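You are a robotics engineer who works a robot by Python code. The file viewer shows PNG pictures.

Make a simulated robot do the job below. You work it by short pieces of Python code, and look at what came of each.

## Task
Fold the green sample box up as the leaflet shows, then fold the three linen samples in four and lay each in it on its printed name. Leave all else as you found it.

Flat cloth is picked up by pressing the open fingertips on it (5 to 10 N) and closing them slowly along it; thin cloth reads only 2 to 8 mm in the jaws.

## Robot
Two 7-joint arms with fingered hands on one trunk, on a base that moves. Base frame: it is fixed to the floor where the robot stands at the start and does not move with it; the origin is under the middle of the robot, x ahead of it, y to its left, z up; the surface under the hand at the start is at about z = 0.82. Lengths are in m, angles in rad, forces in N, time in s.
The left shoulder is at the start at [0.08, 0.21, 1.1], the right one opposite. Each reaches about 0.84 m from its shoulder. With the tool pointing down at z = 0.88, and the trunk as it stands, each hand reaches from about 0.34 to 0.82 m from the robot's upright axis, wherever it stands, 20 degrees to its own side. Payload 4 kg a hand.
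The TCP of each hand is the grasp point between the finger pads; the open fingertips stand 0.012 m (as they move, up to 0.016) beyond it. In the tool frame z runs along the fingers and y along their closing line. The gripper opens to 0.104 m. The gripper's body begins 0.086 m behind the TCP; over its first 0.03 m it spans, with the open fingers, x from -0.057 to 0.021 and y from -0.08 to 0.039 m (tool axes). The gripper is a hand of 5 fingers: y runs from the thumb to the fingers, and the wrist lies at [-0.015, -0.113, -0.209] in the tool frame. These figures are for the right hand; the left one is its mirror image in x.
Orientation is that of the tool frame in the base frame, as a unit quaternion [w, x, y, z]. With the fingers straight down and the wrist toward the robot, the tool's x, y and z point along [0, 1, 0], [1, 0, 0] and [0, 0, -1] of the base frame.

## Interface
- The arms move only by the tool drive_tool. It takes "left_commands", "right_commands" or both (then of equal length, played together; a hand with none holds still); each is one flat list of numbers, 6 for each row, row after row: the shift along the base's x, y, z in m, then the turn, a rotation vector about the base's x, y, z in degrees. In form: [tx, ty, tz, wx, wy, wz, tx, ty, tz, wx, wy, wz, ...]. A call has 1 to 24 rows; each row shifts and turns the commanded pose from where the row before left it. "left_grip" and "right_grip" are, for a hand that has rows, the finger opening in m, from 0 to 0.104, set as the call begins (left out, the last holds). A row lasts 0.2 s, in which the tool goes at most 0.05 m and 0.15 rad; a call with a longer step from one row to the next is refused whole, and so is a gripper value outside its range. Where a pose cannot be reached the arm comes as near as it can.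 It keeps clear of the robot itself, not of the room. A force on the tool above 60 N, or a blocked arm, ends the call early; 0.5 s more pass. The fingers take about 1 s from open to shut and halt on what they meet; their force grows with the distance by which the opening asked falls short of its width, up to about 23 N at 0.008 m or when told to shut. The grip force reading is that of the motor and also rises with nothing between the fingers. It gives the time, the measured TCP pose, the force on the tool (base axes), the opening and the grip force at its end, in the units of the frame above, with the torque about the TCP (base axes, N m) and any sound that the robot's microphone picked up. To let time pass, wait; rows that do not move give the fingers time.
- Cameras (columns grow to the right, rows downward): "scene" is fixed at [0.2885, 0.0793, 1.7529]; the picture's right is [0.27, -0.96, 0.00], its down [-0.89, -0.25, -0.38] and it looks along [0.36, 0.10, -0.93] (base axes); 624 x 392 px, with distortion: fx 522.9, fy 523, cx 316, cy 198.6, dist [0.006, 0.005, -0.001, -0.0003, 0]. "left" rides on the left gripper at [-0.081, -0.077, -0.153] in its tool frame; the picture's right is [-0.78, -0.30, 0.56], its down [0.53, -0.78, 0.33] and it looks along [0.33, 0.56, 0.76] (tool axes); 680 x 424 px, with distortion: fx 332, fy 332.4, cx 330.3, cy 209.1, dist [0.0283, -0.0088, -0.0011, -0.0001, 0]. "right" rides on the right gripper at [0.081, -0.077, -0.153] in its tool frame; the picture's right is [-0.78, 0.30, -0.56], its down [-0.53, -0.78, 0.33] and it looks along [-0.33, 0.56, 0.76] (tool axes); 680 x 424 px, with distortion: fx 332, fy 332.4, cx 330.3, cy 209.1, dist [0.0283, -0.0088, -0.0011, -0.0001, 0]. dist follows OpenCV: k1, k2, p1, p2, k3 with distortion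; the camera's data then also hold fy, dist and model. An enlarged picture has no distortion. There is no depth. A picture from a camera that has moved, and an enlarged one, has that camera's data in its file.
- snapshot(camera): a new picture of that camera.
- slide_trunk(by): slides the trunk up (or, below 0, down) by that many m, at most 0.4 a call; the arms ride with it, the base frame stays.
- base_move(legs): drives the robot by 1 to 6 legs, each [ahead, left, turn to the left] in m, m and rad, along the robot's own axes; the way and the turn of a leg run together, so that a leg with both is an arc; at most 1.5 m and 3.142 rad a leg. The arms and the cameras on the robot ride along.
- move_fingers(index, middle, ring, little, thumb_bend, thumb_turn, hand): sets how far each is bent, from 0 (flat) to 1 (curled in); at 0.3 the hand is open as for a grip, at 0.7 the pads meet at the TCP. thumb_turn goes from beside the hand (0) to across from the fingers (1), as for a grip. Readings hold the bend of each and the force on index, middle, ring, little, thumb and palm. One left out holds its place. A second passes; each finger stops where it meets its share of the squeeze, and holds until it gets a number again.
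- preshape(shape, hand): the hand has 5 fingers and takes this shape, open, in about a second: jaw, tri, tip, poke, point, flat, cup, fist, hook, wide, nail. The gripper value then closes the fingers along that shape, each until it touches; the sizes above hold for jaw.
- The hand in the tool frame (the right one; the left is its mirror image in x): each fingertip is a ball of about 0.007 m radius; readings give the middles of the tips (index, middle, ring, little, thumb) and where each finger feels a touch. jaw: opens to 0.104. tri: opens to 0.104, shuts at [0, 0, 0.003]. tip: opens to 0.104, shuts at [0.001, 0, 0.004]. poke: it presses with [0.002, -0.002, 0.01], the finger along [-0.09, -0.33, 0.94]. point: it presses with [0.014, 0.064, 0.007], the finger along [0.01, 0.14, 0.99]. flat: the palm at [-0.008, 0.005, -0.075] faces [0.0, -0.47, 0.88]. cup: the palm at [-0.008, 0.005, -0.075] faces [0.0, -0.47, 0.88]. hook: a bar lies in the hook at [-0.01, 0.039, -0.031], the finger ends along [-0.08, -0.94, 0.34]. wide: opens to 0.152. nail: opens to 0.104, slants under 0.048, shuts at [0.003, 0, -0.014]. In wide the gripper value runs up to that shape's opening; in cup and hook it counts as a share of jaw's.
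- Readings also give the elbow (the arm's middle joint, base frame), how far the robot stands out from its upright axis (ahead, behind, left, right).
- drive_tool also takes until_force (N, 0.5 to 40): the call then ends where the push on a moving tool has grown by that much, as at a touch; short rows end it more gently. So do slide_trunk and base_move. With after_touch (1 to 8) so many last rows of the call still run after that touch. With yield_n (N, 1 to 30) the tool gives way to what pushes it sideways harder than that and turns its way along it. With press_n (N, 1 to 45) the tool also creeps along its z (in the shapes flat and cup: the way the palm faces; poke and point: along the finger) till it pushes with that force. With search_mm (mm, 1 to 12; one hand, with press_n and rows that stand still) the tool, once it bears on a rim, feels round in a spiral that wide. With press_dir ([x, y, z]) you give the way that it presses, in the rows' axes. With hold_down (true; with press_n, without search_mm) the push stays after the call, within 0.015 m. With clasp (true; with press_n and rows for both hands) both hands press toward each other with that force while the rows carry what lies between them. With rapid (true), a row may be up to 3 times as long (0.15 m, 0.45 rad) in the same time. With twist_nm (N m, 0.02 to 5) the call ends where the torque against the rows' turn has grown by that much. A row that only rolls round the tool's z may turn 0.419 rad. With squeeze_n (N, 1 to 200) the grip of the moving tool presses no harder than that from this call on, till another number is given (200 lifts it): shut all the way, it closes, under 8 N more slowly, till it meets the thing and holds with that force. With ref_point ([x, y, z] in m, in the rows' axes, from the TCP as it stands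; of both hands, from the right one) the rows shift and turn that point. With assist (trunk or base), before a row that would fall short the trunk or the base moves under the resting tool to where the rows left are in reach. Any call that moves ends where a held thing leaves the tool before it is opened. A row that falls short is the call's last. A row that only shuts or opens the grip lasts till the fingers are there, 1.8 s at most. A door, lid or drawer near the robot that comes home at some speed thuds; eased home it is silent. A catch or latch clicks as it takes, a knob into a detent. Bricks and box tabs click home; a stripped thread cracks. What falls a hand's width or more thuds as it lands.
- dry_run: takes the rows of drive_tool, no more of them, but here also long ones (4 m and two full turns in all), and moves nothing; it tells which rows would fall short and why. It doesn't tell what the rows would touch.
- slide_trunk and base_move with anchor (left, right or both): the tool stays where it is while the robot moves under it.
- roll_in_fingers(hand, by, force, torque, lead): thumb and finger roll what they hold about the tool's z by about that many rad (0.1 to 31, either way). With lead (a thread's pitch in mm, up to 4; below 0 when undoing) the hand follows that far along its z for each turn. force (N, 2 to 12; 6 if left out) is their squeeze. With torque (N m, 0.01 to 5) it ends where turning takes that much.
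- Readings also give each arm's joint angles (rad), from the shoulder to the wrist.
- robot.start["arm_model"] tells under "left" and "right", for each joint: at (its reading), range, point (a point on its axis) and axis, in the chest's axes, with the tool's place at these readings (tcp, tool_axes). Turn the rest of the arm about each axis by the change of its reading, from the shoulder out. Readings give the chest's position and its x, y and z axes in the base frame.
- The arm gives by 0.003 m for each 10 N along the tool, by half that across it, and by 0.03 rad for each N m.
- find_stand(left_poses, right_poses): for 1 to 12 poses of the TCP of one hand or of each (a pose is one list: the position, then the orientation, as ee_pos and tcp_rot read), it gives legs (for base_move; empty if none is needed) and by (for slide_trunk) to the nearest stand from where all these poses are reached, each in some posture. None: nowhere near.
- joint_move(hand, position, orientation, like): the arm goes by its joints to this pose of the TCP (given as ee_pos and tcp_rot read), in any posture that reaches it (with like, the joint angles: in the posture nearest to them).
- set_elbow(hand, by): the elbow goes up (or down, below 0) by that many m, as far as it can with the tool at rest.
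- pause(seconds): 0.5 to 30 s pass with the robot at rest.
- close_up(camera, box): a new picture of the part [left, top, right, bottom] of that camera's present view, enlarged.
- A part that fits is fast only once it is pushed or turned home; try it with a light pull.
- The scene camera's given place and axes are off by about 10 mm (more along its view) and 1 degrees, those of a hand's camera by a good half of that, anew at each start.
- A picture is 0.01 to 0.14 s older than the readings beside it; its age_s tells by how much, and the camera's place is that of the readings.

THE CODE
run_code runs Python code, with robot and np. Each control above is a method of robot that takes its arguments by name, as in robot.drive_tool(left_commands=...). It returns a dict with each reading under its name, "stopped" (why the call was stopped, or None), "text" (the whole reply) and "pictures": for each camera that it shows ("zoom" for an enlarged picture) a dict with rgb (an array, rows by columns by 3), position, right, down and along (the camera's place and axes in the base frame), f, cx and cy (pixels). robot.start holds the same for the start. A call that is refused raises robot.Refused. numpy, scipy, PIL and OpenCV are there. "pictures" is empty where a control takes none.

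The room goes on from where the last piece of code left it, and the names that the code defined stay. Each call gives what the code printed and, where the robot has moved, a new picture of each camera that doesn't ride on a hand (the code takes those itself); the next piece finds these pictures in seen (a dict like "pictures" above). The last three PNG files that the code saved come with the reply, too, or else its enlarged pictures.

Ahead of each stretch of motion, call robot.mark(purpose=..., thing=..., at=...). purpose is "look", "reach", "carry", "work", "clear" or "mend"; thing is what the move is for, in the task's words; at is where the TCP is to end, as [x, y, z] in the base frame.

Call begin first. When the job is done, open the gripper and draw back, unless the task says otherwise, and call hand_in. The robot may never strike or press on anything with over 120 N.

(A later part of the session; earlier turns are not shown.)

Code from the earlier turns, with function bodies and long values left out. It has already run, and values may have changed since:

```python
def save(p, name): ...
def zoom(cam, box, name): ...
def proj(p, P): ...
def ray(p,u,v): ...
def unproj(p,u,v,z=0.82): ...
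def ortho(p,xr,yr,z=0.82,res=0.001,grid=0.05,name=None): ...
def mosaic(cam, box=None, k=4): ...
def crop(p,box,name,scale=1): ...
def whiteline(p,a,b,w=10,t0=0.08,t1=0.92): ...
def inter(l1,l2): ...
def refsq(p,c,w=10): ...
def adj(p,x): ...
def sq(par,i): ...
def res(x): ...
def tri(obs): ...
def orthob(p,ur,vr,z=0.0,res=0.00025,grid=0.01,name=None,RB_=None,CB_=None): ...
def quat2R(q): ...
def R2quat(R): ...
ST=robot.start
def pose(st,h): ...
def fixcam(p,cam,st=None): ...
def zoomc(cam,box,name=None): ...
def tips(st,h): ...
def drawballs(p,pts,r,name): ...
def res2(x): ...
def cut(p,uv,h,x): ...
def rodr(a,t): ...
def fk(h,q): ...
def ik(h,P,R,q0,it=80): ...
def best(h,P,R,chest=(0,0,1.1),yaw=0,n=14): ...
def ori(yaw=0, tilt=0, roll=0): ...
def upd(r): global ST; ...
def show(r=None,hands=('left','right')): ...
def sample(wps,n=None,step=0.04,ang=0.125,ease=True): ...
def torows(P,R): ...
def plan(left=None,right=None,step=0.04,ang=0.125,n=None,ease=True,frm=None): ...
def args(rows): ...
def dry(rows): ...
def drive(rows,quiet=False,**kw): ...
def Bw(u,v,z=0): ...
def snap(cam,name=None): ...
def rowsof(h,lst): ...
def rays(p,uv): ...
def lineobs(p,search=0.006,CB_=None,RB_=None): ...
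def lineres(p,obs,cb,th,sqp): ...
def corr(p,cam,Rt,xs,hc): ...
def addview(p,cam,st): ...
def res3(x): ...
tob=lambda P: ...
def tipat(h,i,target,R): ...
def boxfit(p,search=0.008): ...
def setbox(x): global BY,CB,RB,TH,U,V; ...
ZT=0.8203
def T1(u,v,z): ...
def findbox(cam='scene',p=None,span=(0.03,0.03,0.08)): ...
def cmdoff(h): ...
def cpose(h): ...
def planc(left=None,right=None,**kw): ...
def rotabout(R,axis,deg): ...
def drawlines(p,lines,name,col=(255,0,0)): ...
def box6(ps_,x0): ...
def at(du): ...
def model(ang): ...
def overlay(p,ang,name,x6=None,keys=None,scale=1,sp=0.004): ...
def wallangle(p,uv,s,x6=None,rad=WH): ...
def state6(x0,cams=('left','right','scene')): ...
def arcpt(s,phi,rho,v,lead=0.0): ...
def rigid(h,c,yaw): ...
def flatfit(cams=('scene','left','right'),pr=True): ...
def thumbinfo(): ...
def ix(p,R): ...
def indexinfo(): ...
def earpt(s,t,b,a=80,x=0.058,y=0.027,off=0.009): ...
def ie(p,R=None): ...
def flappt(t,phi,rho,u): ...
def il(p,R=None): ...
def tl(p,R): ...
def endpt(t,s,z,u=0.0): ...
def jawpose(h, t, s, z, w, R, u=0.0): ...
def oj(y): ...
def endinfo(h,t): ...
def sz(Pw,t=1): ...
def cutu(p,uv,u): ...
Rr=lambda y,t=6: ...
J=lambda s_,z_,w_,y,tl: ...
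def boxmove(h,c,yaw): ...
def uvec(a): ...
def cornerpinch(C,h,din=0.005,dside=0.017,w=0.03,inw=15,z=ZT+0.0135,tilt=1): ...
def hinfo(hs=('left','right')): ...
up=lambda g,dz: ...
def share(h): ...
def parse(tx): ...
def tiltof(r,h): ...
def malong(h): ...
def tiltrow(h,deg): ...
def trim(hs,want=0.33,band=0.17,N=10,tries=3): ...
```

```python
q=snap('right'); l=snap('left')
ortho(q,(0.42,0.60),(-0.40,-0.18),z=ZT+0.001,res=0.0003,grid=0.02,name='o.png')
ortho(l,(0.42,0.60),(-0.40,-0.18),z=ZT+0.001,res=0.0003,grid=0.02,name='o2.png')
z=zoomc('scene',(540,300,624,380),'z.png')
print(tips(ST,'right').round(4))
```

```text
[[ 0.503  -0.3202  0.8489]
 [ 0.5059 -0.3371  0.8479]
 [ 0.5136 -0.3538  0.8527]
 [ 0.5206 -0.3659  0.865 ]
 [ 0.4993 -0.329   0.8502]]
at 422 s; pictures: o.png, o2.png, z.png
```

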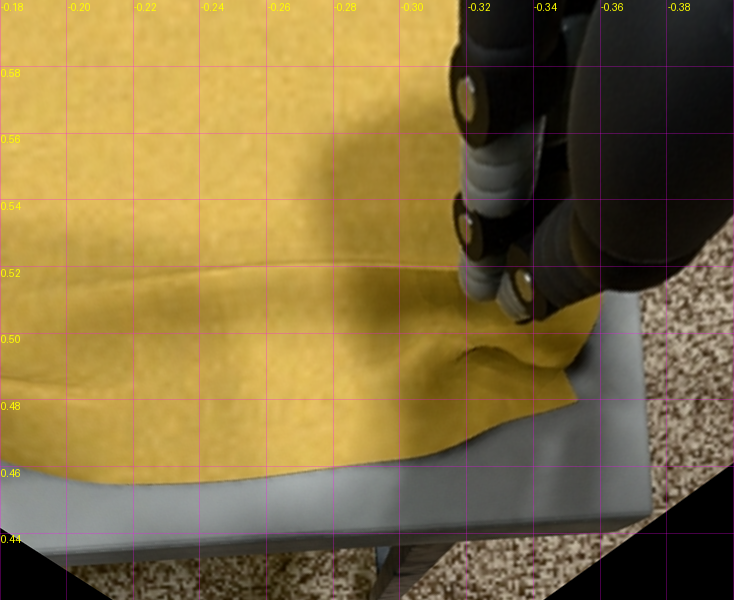

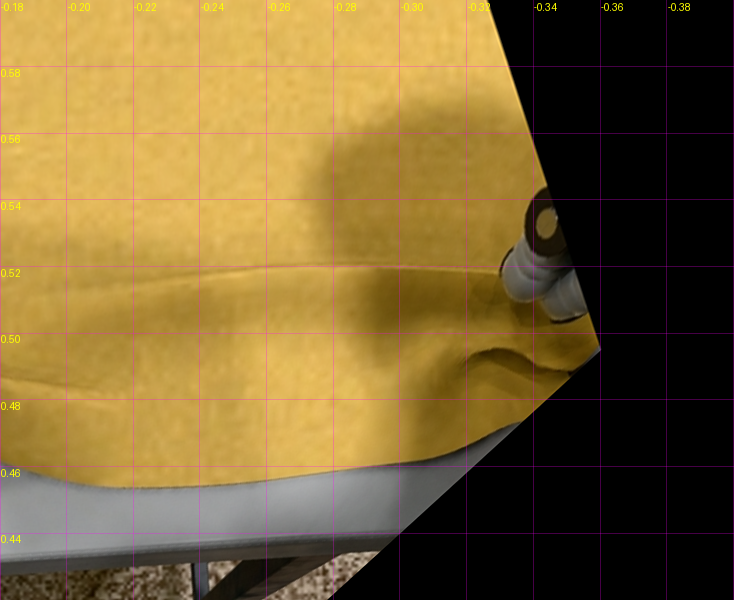

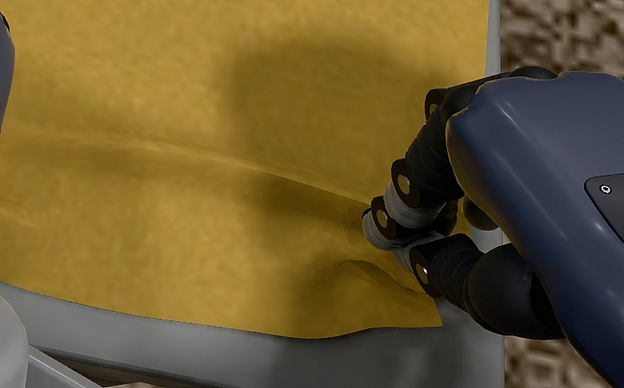

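```python
Rn=ori(15,0.0); w=0.023
th=np.array([0.478,-0.3325]); g=(np.r_[th+uvec(15)*(w+0.015)/2,ZT+0.0125],Rn)
robot.mark(purpose='mend',thing='near right corner of the gold linen sample',at=g[0].round(4).tolist())
r=drive(plan(right=[up(g,0.012),g],step=0.008),quiet=True,right_grip=w); hinfo(['right'])
r=drive({'right':np.zeros((2,6))},quiet=True,press_n=10); hinfo(['right'])
print(np.round(malong('right'),3),tiltof(ST,'right'))
q=zoomc('right',(170,170,470,380),'r.png')
```

```text
right t 423.6 P [0.4958, -0.3282, 0.8332] F [-0.7, 0.3, -1.8] w 0.0218 gf 0.1 ff [0.0, 0.1, 0.0, 0.0, 0.1, 0.1] tipz [0.01   0.0095 0.013  0.0256 0.0097] tipy [0.0197, 0.0195, 0.0196, 0.0215, -0.0185]
right t 424.2 P [0.497, -0.3281, 0.8315] F [-1.5, -0.5, 11.3] w 0.0228 gf 0.2 ff [0.1, 0.0, 0.0, 0.0, 0.1, 0.0] tipz [0.0083 0.0079 0.0115 0.0241 0.008 ] tipy [0.0197, 0.0195, 0.0196, 0.0215, -0.0185]
[-0.252  0.038 11.3   -0.086] [ 0.37 -0.29]
at 424 s; pictures: scene, r.png
```

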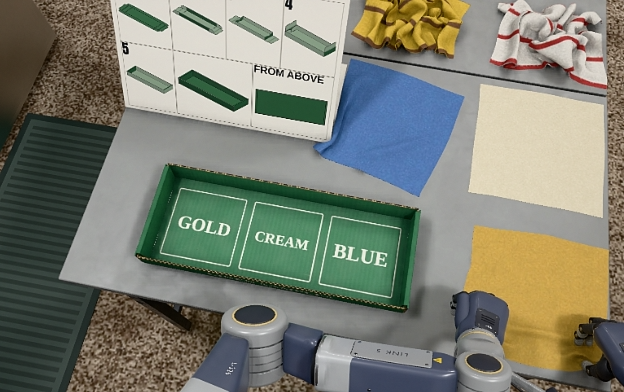

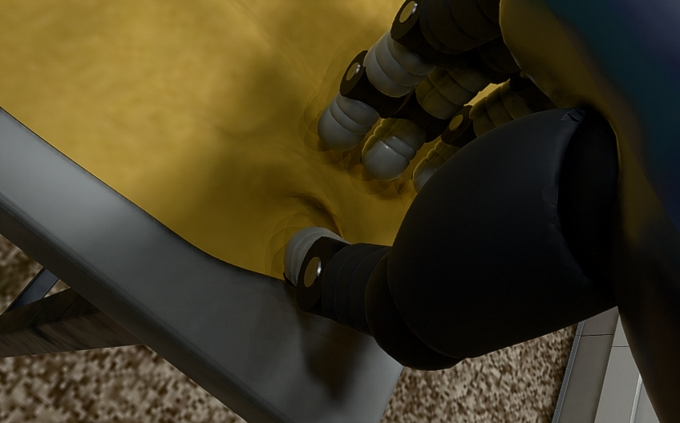

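```python
trim(['right'],want=0.5,band=0.22)
m=malong('right')
if 0.2<m[3]<0.85:
    r=drive({'right':np.zeros((2,6))},quiet=True,press_n=10,right_grip=0.013,squeeze_n=6); hinfo(['right']); print(np.round(malong('right'),3),tiltof(ST,'right'))
q=zoomc('right',(170,170,470,380),'r.png')
```

```text
trim right share -0.09 F 11.3 d 0.0381 tilt [ 0.37 -0.29] -> -1.31
  trim right share 0.37 F 9.2 d 0.0365 tilt [-0.8  -0.47] -> 0.00
right t 425.9 P [0.4989, -0.3275, 0.8307] F [1.3, -0.3, 6.8] w 0.0147 gf 6.0 ff [0.6, 0.0, 0.1, 0.0, 0.0, 0.1] tipz [0.0083 0.0071 0.0094 0.0225 0.0093] tipy [0.0102, 0.0112, 0.0102, 0.0108, -0.0071]
[0.042 0.018 6.8   0.85 ] [-0.55 -0.42]
at 426 s; pictures: scene, r.png
```

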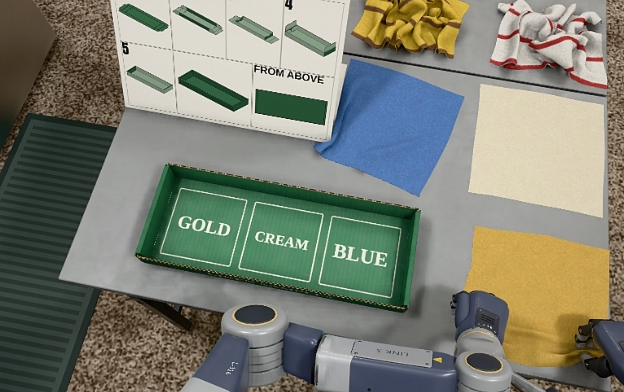

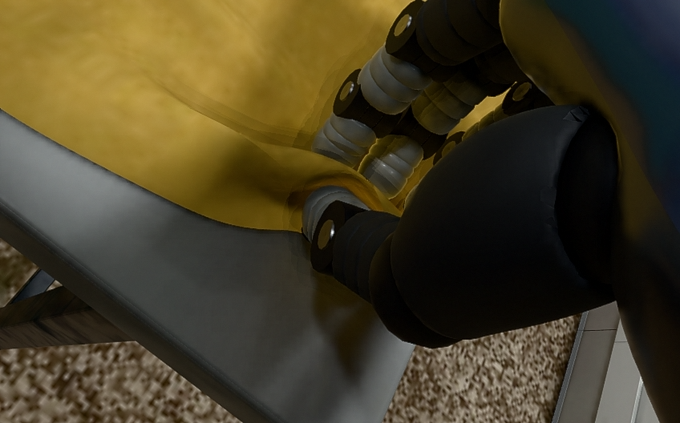

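```python
r=drive({'right':np.zeros((3,6))},quiet=True,press_n=8,right_grip=0.0,squeeze_n=12); hinfo(['right'])
def pair(c,yaw,sp,z,tilt=0,inw=15):
    e=uvec(yaw+90)
    return (np.r_[np.asarray(c)+e*sp/2,z],ori(yaw-inw,tilt)),(np.r_[np.asarray(c)-e*sp/2,z],ori(yaw+inw,tilt))
if ST['right_gripper_width']>0.001:
    W=[pair((0.505,-0.230),3.5,0.193,ZT+0.05,3),pair((0.51,-0.218),4,0.199,ZT+0.13,14),pair((0.495,-0.205),4,0.200,ZT+0.225,28)]
    rows=plan(left=[w[0] for w in W],right=[w[1] for w in W],step=0.025)
    d=dry(rows)
    if 'fall short' not in d['text']:
        robot.mark(purpose='work',thing='gold linen sample, first fold',at=W[-1][1][0].round(4).tolist())
        r=drive(rows,quiet=True); hinfo()
l=snap('left','l.png'); q=snap('right','r.png')
```

```text
right t 426.9 P [0.4989, -0.3276, 0.8307] F [1.7, -0.9, 9.4] w 0.0112 gf 12.2 ff [0.7, 0.0, 0.0, 0.0, 0.0, 0.0] tipz [0.0081 0.008  0.0093 0.0234 0.0108] tipy [0.0092, 0.01, 0.0064, 0.009, -0.0053]
DRY 10 rows: every row is in reach
left fingertips at the last pose, as now bent (base frame): [[0.496, -0.114, 1.046], [0.497, -0.097, 1.046], [0.496, -0.079, 1.047], [0.496, -0.065, 1.059], [0.485, -0.105, 1.044]]
right fingertips at the last pose, as now bent (base frame): [[0.506, -0.297, 1.043], [0.512, -0.312, 1.043], [0.515, -0.329, 1.043], [0.516, -0.344, 1.055], [0.495, -0.306, 1.038]]
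left t 429.5 P [0.4881, -0.1056, 1.0452] F [0.2, -0.4, -1.0] w 0.0053 gf 12.3 ff [0.0, 0.0, 0.0, 0.1, 0.1, 0.0] tipz [0.2257 0.2256 0.2263 0.2381 0.223 ] tipy [0.0091, 0.0066, 0.0029, 0.0064, -0.0041]
right t 429.5 P [0.499, -0.3052, 1.0399] F [0.1, -0.7, 0.6] w 0.0055 gf 11.8 ff [0.1, 0.0, 0.0, 0.1, 0.1, 0.1] tipz [0.2201 0.2196 0.2201 0.2332 0.2166] tipy [0.0089, 0.009, 0.0041, 0.0066, -0.0045]
at 430 s; pictures: scene, l.png, r.png
```

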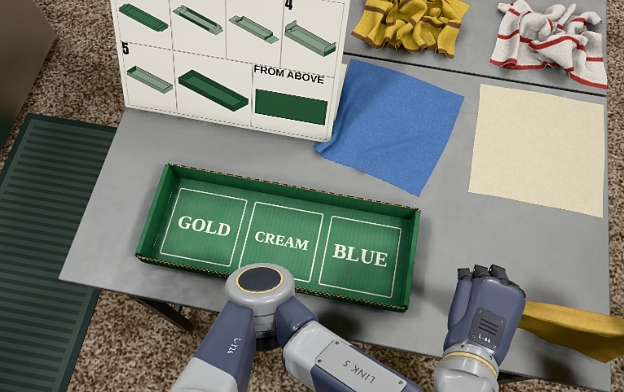

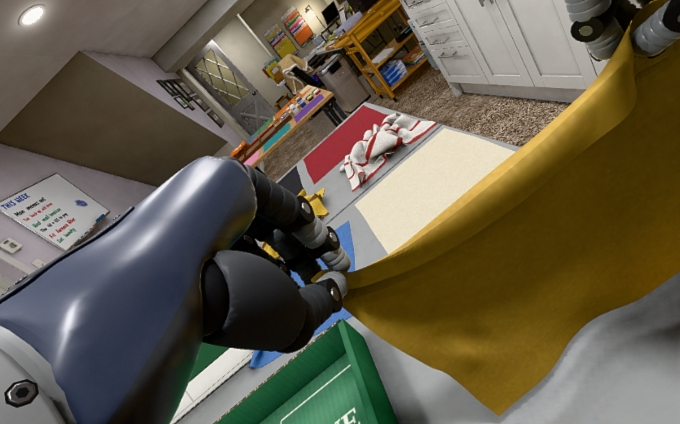

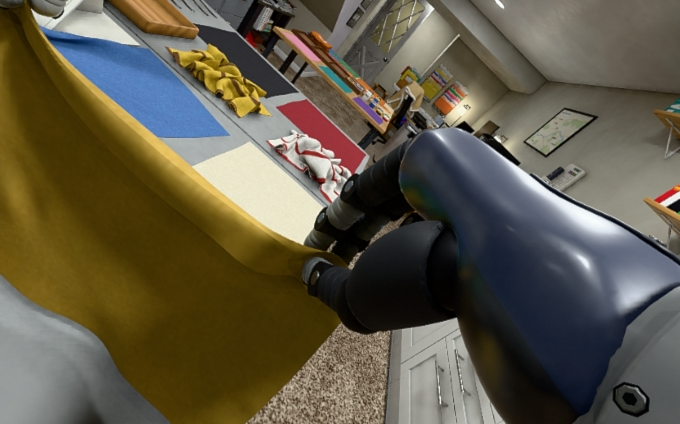

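```python
for uv in [(499,415),(540,375),(590,322),(640,297),(678,276)]:
    print(uv,[np.round(unproj(l,uv[0],uv[1],ZT+h),3).tolist() for h in(0,0.02)])
for uv in [(0,276),(60,322),(110,365),(165,420)]:
    print(uv,[np.round(unproj(q,uv[0],uv[1],ZT+h),3).tolist() for h in(0,0.02)])
a=zoomc('left',(420,250,680,424),'a.png'); b=zoomc('right',(0,240,290,424),'b.png'); z=zoomc('scene',(480,260,624,392),'z.png')
```

```text
(499, 415) [[0.499, -0.113, 0.82], [0.489, -0.116, 0.84]]
(540, 375) [[0.508, -0.161, 0.82], [0.498, -0.161, 0.84]]
(590, 322) [[0.523, -0.223, 0.82], [0.512, -0.22, 0.84]]
(640, 297) [[0.519, -0.266, 0.82], [0.508, -0.259, 0.84]]
(678, 276) [[0.517, -0.297, 0.82], [0.506, -0.289, 0.84]]
(0, 276) [[0.5, -0.136, 0.82], [0.491, -0.145, 0.84]]
(60, 322) [[0.504, -0.194, 0.82], [0.494, -0.199, 0.84]]
(110, 365) [[0.504, -0.248, 0.82], [0.494, -0.25, 0.84]]
(165, 420) [[0.501, -0.312, 0.82], [0.491, -0.31, 0.84]]
at 432 s; pictures: a.png, b.png, z.png
```

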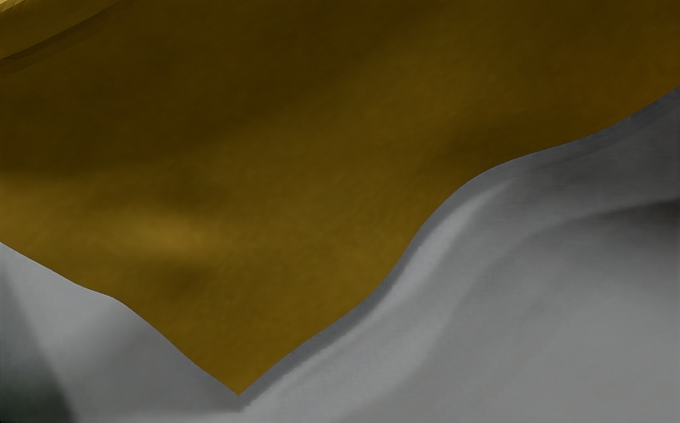

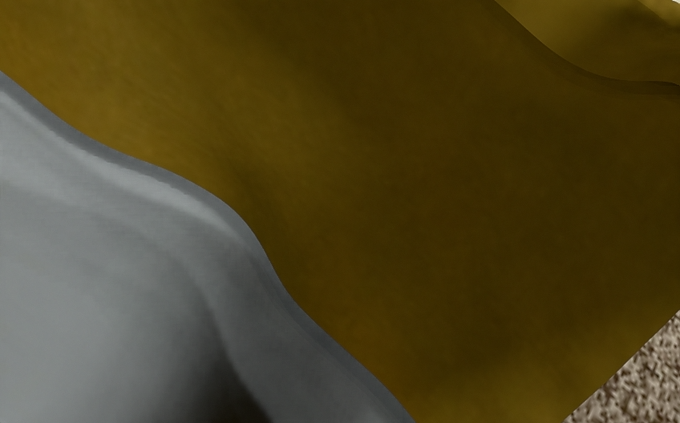

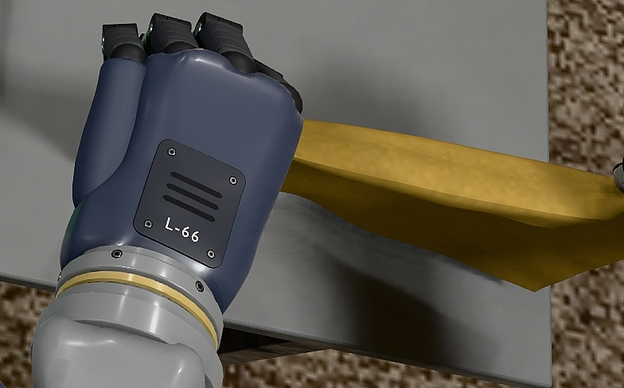

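```python
c0=(np.array(ST['left_ee_pos'][:2])+np.array(ST['right_ee_pos'][:2]))/2
W=[pair(c0+uvec(4)*dx,4,0.200,ZT+h,t) for dx,h,t in[(0.02,0.208,26),(0.065,0.168,20),(0.115,0.122,13),(0.156,0.082,6)]]
rows=plan(left=[w[0] for w in W],right=[w[1] for w in W],step=0.02)
d=dry(rows)
if 'fall short' not in d['text']:
    r=drive(rows,quiet=True); hinfo()
l=snap('left','l.png'); q=snap('right','r.png'); z=zoomc('scene',(430,210,624,380),'z.png')
```

```text
DRY 12 rows: every row is in reach
left fingertips at the last pose, as now bent (base frame): [[0.65, -0.103, 0.899], [0.651, -0.086, 0.9], [0.65, -0.068, 0.903], [0.654, -0.055, 0.915], [0.639, -0.094, 0.902]]
right fingertips at the last pose, as now bent (base frame): [[0.664, -0.285, 0.901], [0.669, -0.3, 0.9], [0.67, -0.319, 0.902], [0.676, -0.333, 0.916], [0.652, -0.295, 0.901]]
left t 434.5 P [0.6416, -0.0953, 0.9034] F [-0.4, 0.0, -0.4] w 0.0053 gf 12.0 ff [0.0, 0.0, 0.1, 0.0, 0.0, 0.0] tipz [0.0802 0.0812 0.0836 0.0955 0.0827] tipy [0.0091, 0.0066, 0.0029, 0.0064, -0.0041]
right t 434.5 P [0.6585, -0.295, 0.9029] F [0.5, -0.1, -0.3] w 0.0054 gf 12.1 ff [0.0, 0.0, 0.1, 0.1, 0.1, 0.0] tipz [0.0795 0.0791 0.0818 0.0955 0.081 ] tipy [0.0089, 0.009, 0.0041, 0.0066, -0.0045]
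at 435 s; pictures: scene, l.png, r.png, z.png
```

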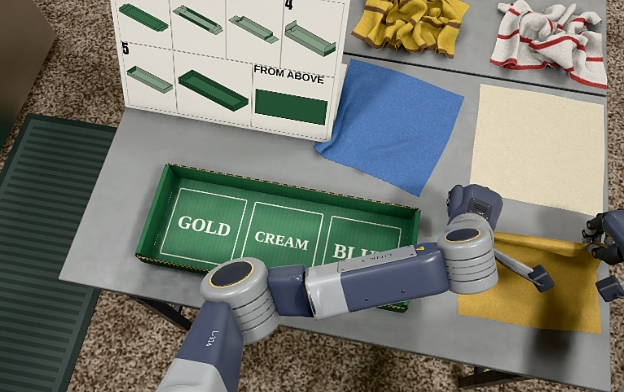

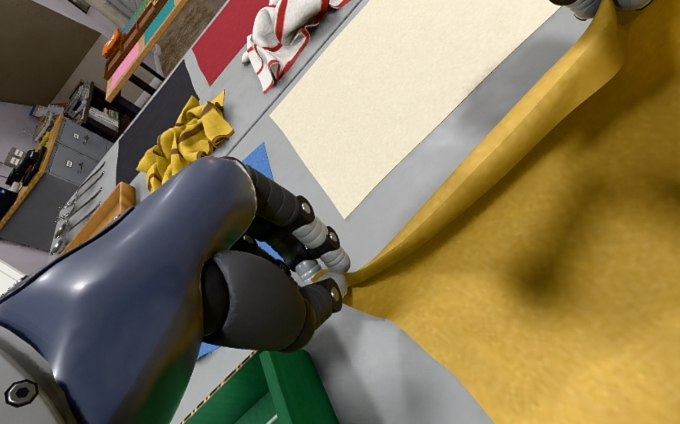

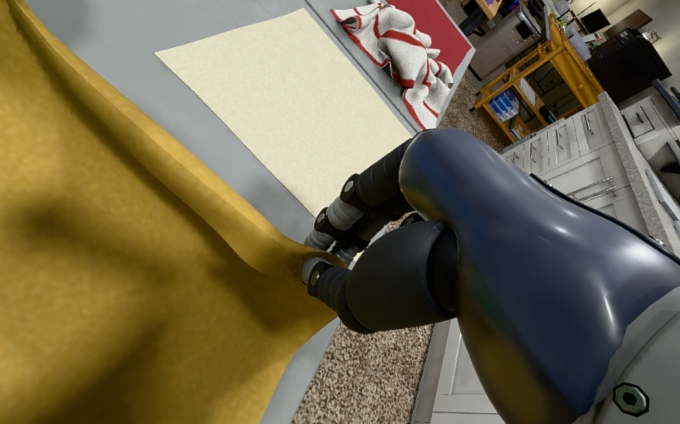

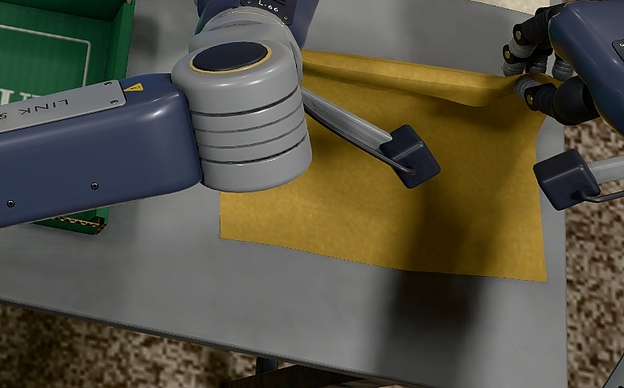

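```python
for uv in [(220,239),(300,252),(400,269),(470,273),(546,281),(221,195),(541,220),(536,150)]: print(uv,np.round(unproj(z,*uv,ZT+.001),4))
for uv in [(494,423),(440,365),(400,325)]: print('l',uv,np.round(unproj(l,*uv,ZT+.001),4))
for uv in [(262,423),(285,370),(300,345)]: print('r',uv,np.round(unproj(q,*uv,ZT+.001),4))
a=zoomc('left',(270,220,400,320),'a.png'); b=zoomc('right',(230,210,380,340),'b.png')
```

```text
(220, 239) [ 0.5063 -0.1164  0.8213]
(300, 252) [ 0.5123 -0.1761  0.8213]
(400, 269) [ 0.5192 -0.2502  0.8213]
(470, 273) [ 0.5299 -0.3011  0.8213]
(546, 281) [ 0.5387 -0.3564  0.8213]
(221, 195) [ 0.5396 -0.1118  0.8213]
(541, 220) [ 0.5839 -0.35    0.8213]
(536, 150) [ 0.6381 -0.3428  0.8213]
l (494, 423) [ 0.5542 -0.1092  0.8213]
l (440, 365) [ 0.5924 -0.1011  0.8213]
l (400, 325) [ 0.6278 -0.092   0.8213]
r (262, 423) [ 0.6038 -0.3492  0.8213]
r (285, 370) [ 0.6362 -0.3429  0.8213]
r (300, 345) [ 0.6563 -0.3422  0.8213]
at 435 s; pictures: a.png, b.png
```

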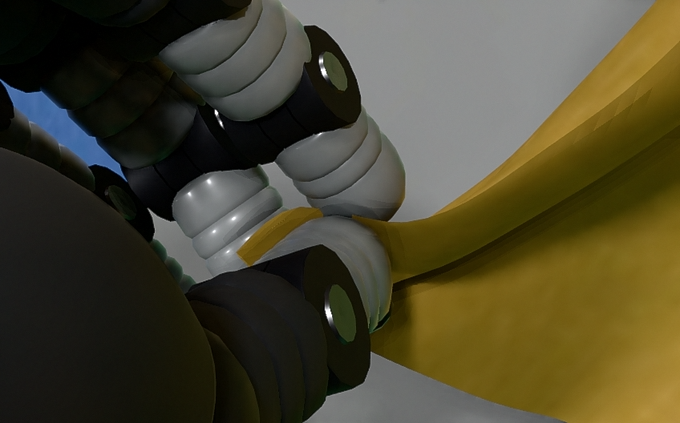

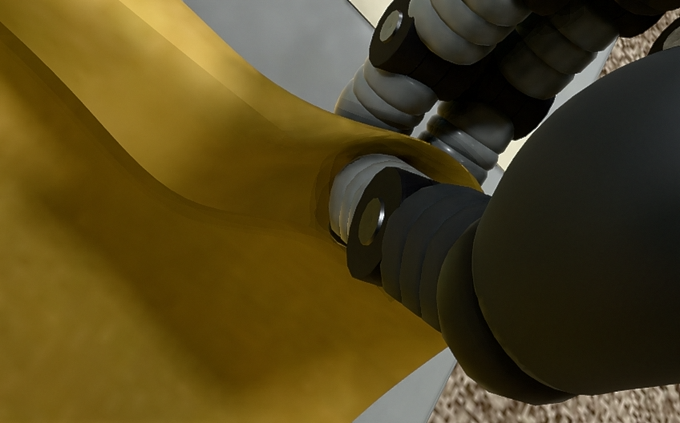

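```python
cl=np.array([0.5063,-0.1164]); cr=np.array([0.5387,-0.3564]); yw=7.5; e1=uvec(yw); e2=uvec(yw+90)
Lw=lambda a,h,t,b=0.011:(np.r_[cl+e1*a-e2*b,ZT+h],ori(yw-15,t))
Rw=lambda a,h,t,b=0.036:(np.r_[cr+e1*a+e2*b,ZT+h],ori(yw+15,t))
wl=[Lw(0.10,0.079,4,0.006),Lw(0.061,0.060,2,0.010),Lw(0.037,0.036,1),Lw(0.033,0.0150,0)]
wr=[Rw(0.098,0.076,4,0.041),Rw(0.064,0.057,2,0.037),Rw(0.043,0.034,1),Rw(0.039,0.0150,0)]
rows=plan(left=wl,right=wr,step=0.018)
d=dry(rows)
if 'fall short' not in d['text']:
    robot.mark(purpose='work',thing='gold linen sample, first fold',at=wr[-1][0].round(4).tolist())
    r=drive(rows,quiet=True); hinfo()
l=snap('left','l.png'); q=snap('right','r.png'); z=zoomc('scene',(430,210,624,380),'z.png')
```

```text
DRY 9 rows: every row is in reach
left fingertips at the last pose, as now bent (base frame): [[0.549, -0.13, 0.83], [0.549, -0.113, 0.831], [0.547, -0.095, 0.834], [0.552, -0.082, 0.846], [0.537, -0.122, 0.834]]
right fingertips at the last pose, as now bent (base frame): [[0.577, -0.306, 0.832], [0.583, -0.32, 0.831], [0.585, -0.339, 0.834], [0.594, -0.352, 0.847], [0.566, -0.316, 0.834]]
left t 437.3 P [0.5417, -0.1226, 0.8335] F [0.4, -0.7, 0.7] w 0.0055 gf 12.3 ff [0.0, 0.0, 0.0, 0.0, 0.1, 0.1] tipz [0.0093 0.0106 0.0135 0.0251 0.0132] tipy [0.0091, 0.0066, 0.0029, 0.0064, -0.0041]
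right t 437.3 P [0.5719, -0.3157, 0.8361] F [-0.6, 1.2, -0.2] w 0.0054 gf 12.1 ff [0.0, 0.0, 0.0, 0.0, 0.1, 0.1] tipz [0.0118 0.0112 0.0143 0.0277 0.0147] tipy [0.0089, 0.009, 0.0041, 0.0066, -0.0045]
at 437 s; pictures: scene, l.png, r.png, z.png
```

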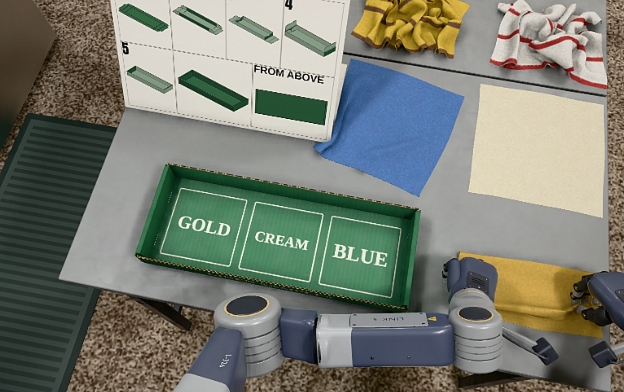

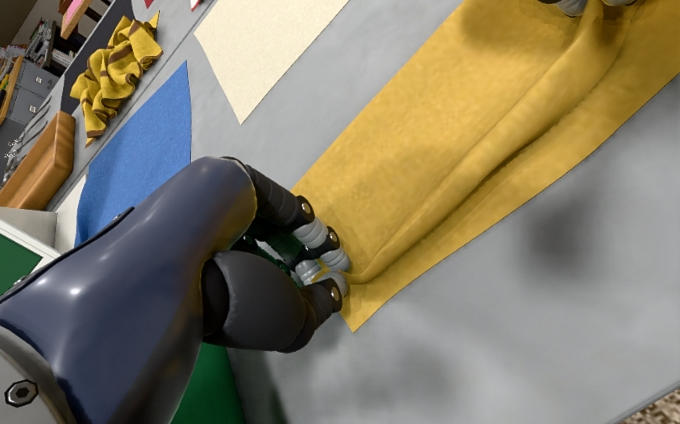

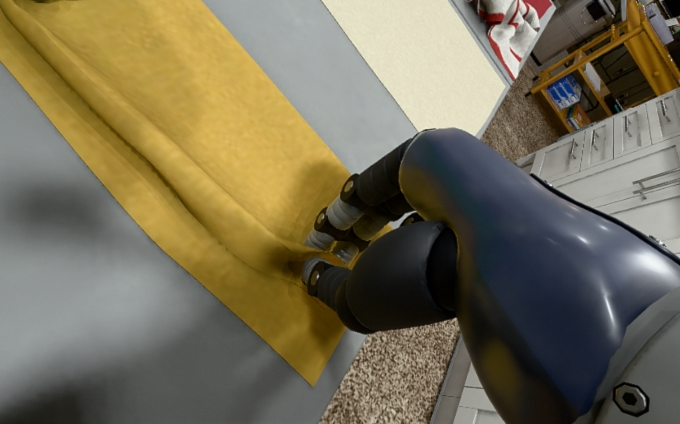

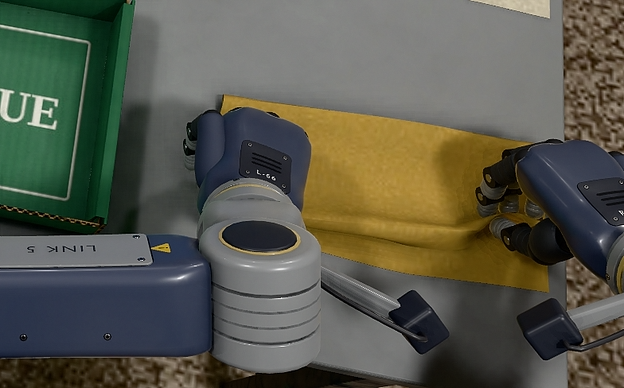

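```python
f=lambda p,uv,h=0.002:np.round([(unproj(p,*uv,ZT+h)[:2]-cl)@e1,(unproj(p,*uv,ZT+h)[:2]-cl)@e2],4)
for uv in [(222,95),(370,115),(520,143)]: print('crease',f(z,uv,0.003))
for uv in [(310,257),(430,279),(547,293)]: print('low edge',f(z,uv,0.001))
for uv in [(310,231),(400,246),(450,252)]: print('top edge',f(z,uv,0.003))
ortho(l,(0.48,0.68),(-0.38,-0.08),z=ZT+0.002,res=0.0003,grid=0.02,name='o.png')
```

```text
crease [0.1128 0.0022]
crease [ 0.1118 -0.1134]
crease [ 0.1045 -0.2287]
low edge [-0.0046 -0.0675]
low edge [-0.0091 -0.1563]
low edge [-0.008  -0.2423]
top edge [ 0.0145 -0.0668]
top edge [ 0.0122 -0.134 ]
top edge [ 0.0126 -0.1711]
at 437 s; pictures: o.png
```

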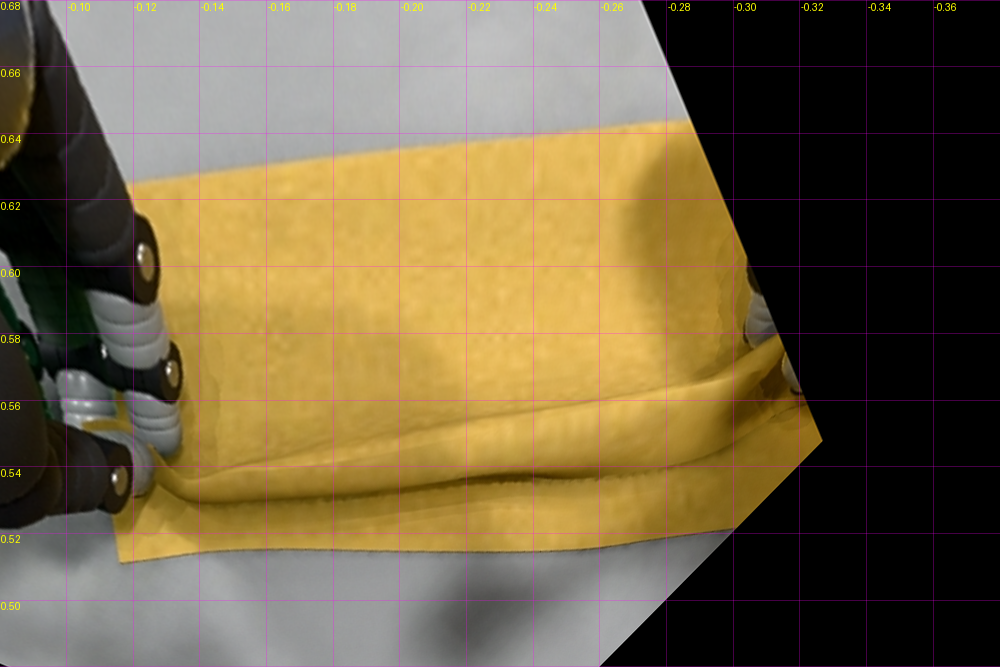

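```python
a=zoomc('left',(330,150,540,300),'a.png'); b=zoomc('right',(130,170,370,340),'b.png'); c=zoomc('left',(500,0,680,130),'c.png')
```

```text
at 437 s; pictures: a.png, b.png, c.png
```

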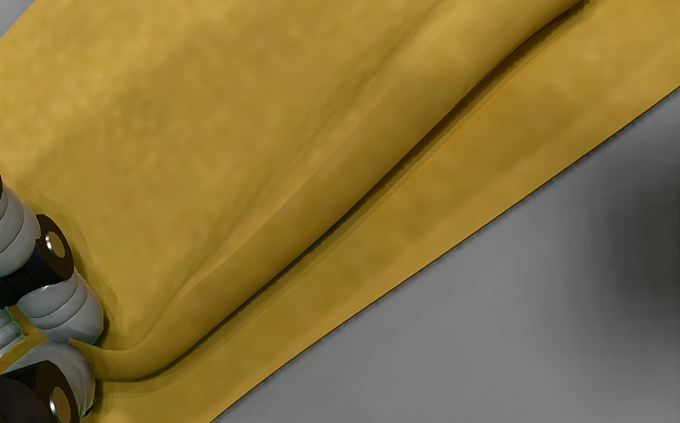

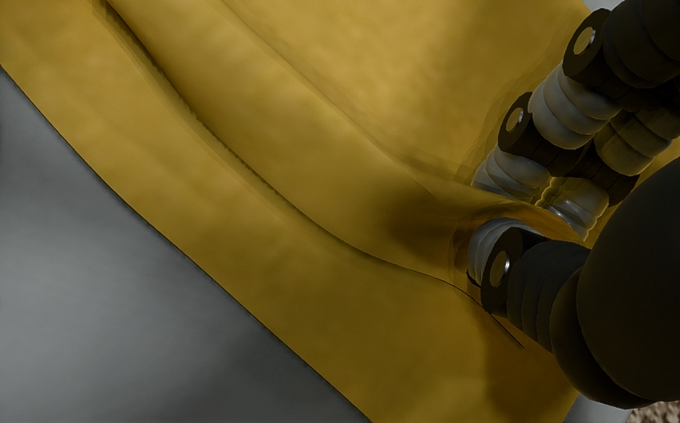

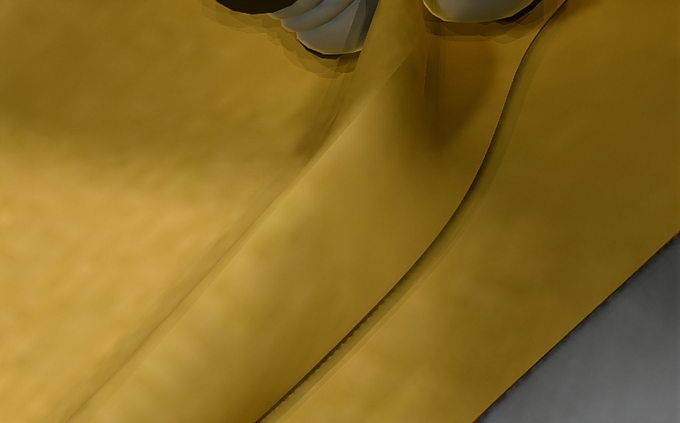

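```python
robot.mark(purpose='clear',thing='gold linen sample',at=(np.array(ST['right_ee_pos'])+[-0.012,0,0.05]).round(4).tolist())
rw=np.array([[-0.005,-0.0006,0.001,0,0,0],[-0.006,-0.0008,0.001,0,0,0],[-0.002,0,0.006,0,0,0],[0,0,0.018,0,0,0],[0,0,0.024,0,0,0]])
r=drive({'left':rw,'right':rw},quiet=True,left_grip=0.035,right_grip=0.035); hinfo()
l=snap('left','l.png'); q=snap('right','r.png'); z=zoomc('scene',(430,210,624,380),'z.png')
```

```text
left t 438.8 P [0.5273, -0.1243, 0.8823] F [-0.1, -0.1, -0.1] w 0.0349 gf 0.0 ff [0.1, 0.1, 0.1, 0.1, 0.0, 0.0] tipz [0.0583 0.0586 0.0624 0.0739 0.0594] tipy [0.0252, 0.0243, 0.0251, 0.028, -0.0262]
right t 438.8 P [0.5573, -0.3177, 0.8869] F [0.9, -0.1, 0.0] w 0.0332 gf 0.1 ff [0.0, 0.0, 0.0, 0.1, 0.0, 0.0] tipz [0.0626 0.0617 0.0657 0.079  0.0639] tipy [0.0238, 0.0245, 0.025, 0.0272, -0.0254]
at 439 s; pictures: scene, l.png, r.png, z.png
```

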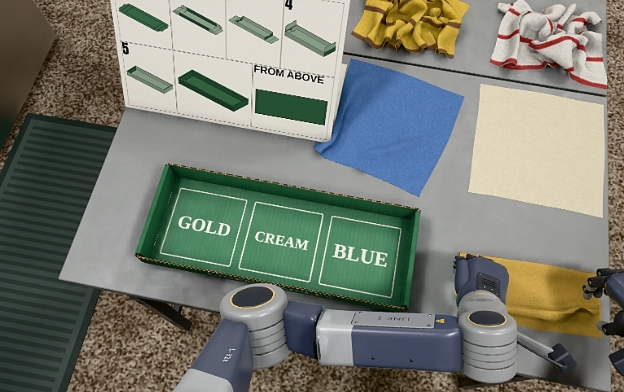

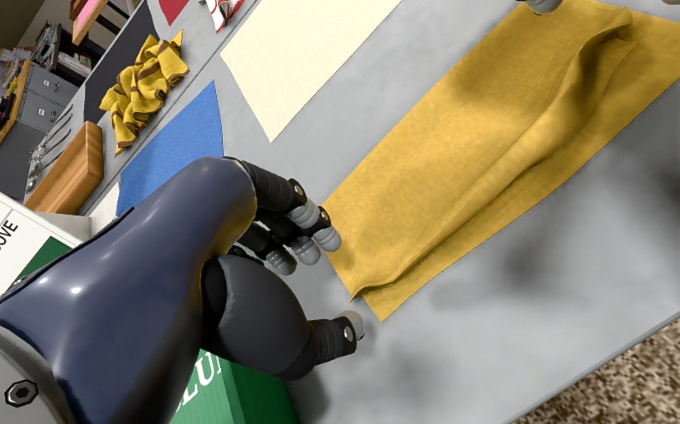

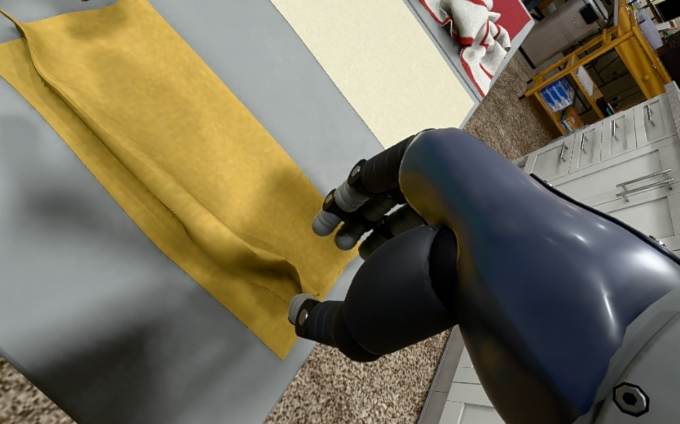

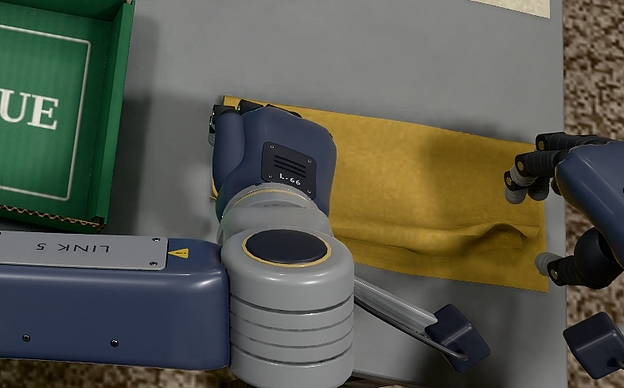

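```python
a=zoomc('left',(320,180,530,340),'a.png'); c=zoomc('left',(480,0,680,190),'c.png'); b=zoomc('right',(130,180,370,370),'b.png')
```

```text
at 439 s; pictures: a.png, c.png, b.png
```

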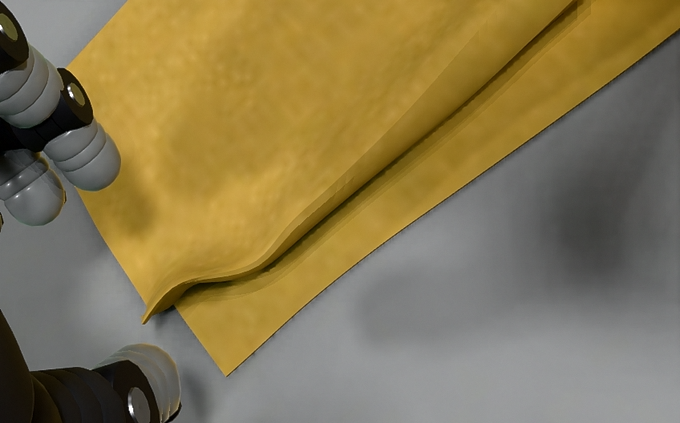

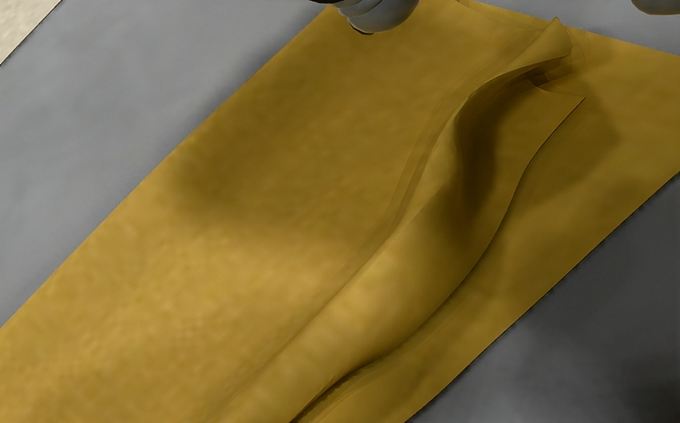

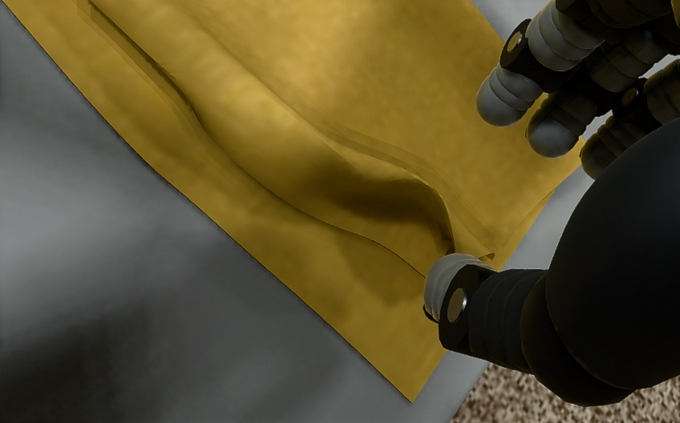

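```python
for nm,uv in [('corner',(585,97)),('edge',(540,145)),('edge',(510,200)),('edge',(460,280)),('edge',(385,355)),('foot near',(535,85)),('foot near',(497,150)),('foot far',(530,40)),('foot far',(445,105)),('foot far',(400,215))]:
    print(nm,f(c,uv,0.003),np.round(unproj(c,*uv,ZT+.003)[:2],4))
for nm,uv in [('low corner',(414,401)),('low edge',(200,215)),('edge',(370,238)),('edge',(420,270)),('foot far',(400,160)),('foot far',(490,255)),('crease corner',(583,140))]:
    print('R',nm,f(b,uv,0.002),np.round(unproj(b,*uv,ZT+.002)[:2],4))
for nm,uv in [('low corner',(227,376)),('top corner',(142,324)),('hem',(260,268)),('hem',(450,110)),('crease',(70,66))]:
    print('L',nm,f(a,uv,0.002),np.round(unproj(a,*uv,ZT+.002)[:2],4))
ortho(q,(0.49,0.69),(-0.38,-0.08),z=ZT+0.002,res=0.0003,grid=0.02,name='o.png')
```

```text
corner [ 0.0202 -0.2242] [ 0.5556 -0.3361]
edge [ 0.0192 -0.2091] [ 0.5526 -0.3212]
edge [ 0.014  -0.1933] [ 0.5454 -0.3062]
edge [ 0.0075 -0.1697] [ 0.5359 -0.2837]
edge [ 0.0065 -0.1439] [ 0.5316 -0.2582]
foot near [ 0.0325 -0.2235] [ 0.5677 -0.3338]
foot near [ 0.0266 -0.2041] [ 0.5593 -0.3153]
foot far [ 0.0432 -0.2348] [ 0.5798 -0.3436]
foot far [ 0.0475 -0.2109] [ 0.5809 -0.3193]
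foot far [ 0.0328 -0.1783] [ 0.5621 -0.2889]
R low corner [-0.0086 -0.2436] [ 0.5295 -0.359 ]
R low edge [-0.0104 -0.1619] [ 0.5172 -0.2783]
R edge [ 0.0177 -0.2027] [ 0.5503 -0.315 ]
R edge [ 0.0214 -0.2215] [ 0.5564 -0.3332]
R foot far [ 0.0434 -0.1942] [ 0.5747 -0.3032]
R foot far [ 0.0419 -0.2382] [ 0.5789 -0.3471]
R crease corner [ 0.1045 -0.244 ] [ 0.6417 -0.3447]
L low corner [ 0.002  -0.0001] [ 0.5083 -0.1162]
L top corner [0.0286 0.0116] [ 0.5331 -0.1012]
L hem [ 0.0168 -0.0245] [ 0.5262 -0.1385]
L hem [ 0.0127 -0.0866] [ 0.5302 -0.2006]
L crease [ 0.1124 -0.0169] [ 0.62   -0.1185]
at 439 s; pictures: o.png
```

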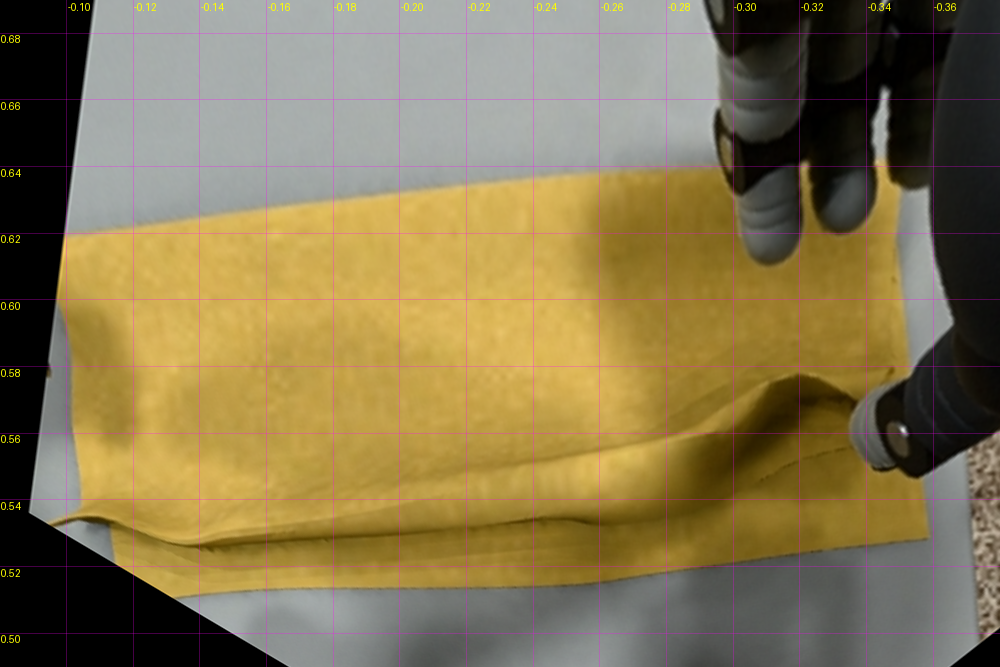

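```python
Rn=ori(10,-0.6); w=0.024
th=np.array([0.5555,-0.3185]); g=(np.r_[th+uvec(10)*(w+0.015)/2,ZT+0.015],Rn)
robot.mark(purpose='work',thing='ridge in the gold linen sample (smooth it flat)',at=g[0].round(4).tolist())
r=drive(plan(right=[up(g,0.022),g],step=0.018),quiet=True,right_grip=w,squeeze_n=200)
r=drive({'right':np.zeros((2,6))},quiet=True,press_n=7); hinfo(['right']); print(np.round(malong('right'),3),tiltof(ST,'right'))
c=zoomc('left',(480,0,680,190),'c.png'); b=zoomc('right',(170,170,470,380),'b.png')
```

```text
right t 440.9 P [0.5756, -0.3115, 0.8334] F [-0.7, -0.2, 9.0] w 0.0232 gf 0.0 ff [0.0, 0.1, 0.0, 0.0, 0.0, 0.0] tipz [0.0096 0.0085 0.0135 0.0252 0.0101] tipy [0.0193, 0.0187, 0.0192, 0.0216, -0.0196]
[-0.047  0.039  9.     0.366] [-0.35 -0.29]
at 441 s; pictures: scene, c.png, b.png
```

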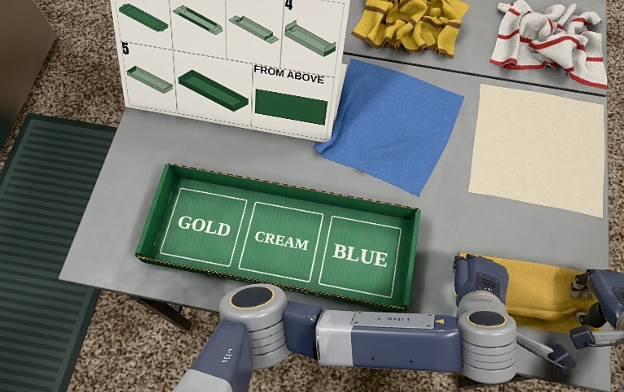

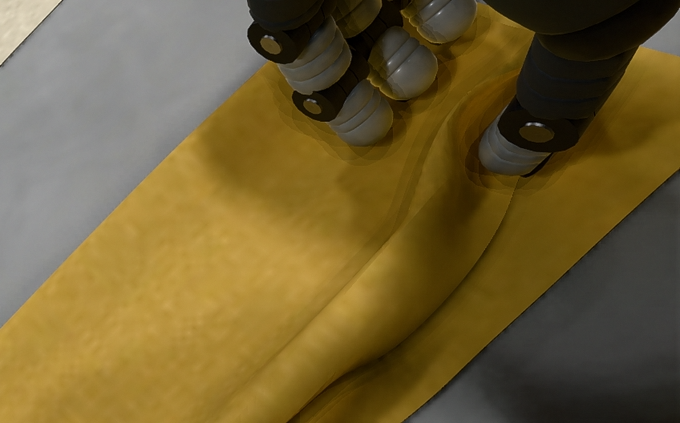

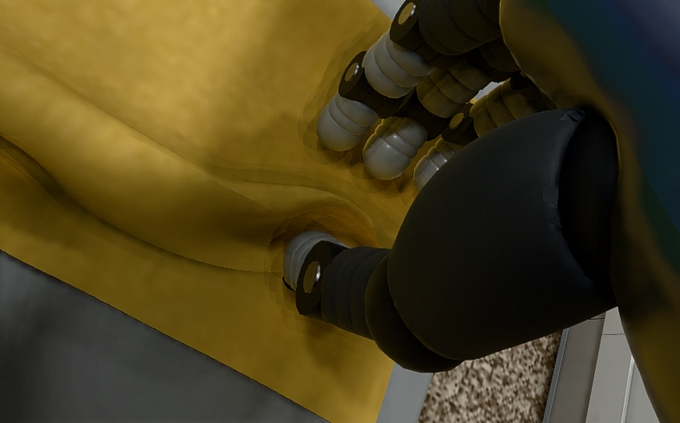

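```python
sh=-np.r_[uvec(10),0]
r=drive({'right':np.array([np.r_[sh*0.007,tiltrow('right',-0.25)[3:]],np.zeros(6)])},quiet=True,press_n=6,right_grip=0.038); hinfo(['right']); print(np.round(malong('right'),3),tiltof(ST,'right'))
c=zoomc('left',(480,0,680,190),'c.png'); b=zoomc('right',(170,170,470,380),'b.png')
```

```text
right t 441.8 P [0.57, -0.3149, 0.8316] F [0.9, -0.1, 5.0] w 0.0386 gf 10.7 ff [0.1, 0.0, 0.0, 0.0, 0.0, 0.0] tipz [0.0077 0.007  0.0113 0.0235 0.0088] tipy [0.0286, 0.0255, 0.024, 0.0245, -0.0231]
[0.102 0.05  5.    0.908] [-0.26 -0.22]
at 442 s; pictures: scene, c.png, b.png
```

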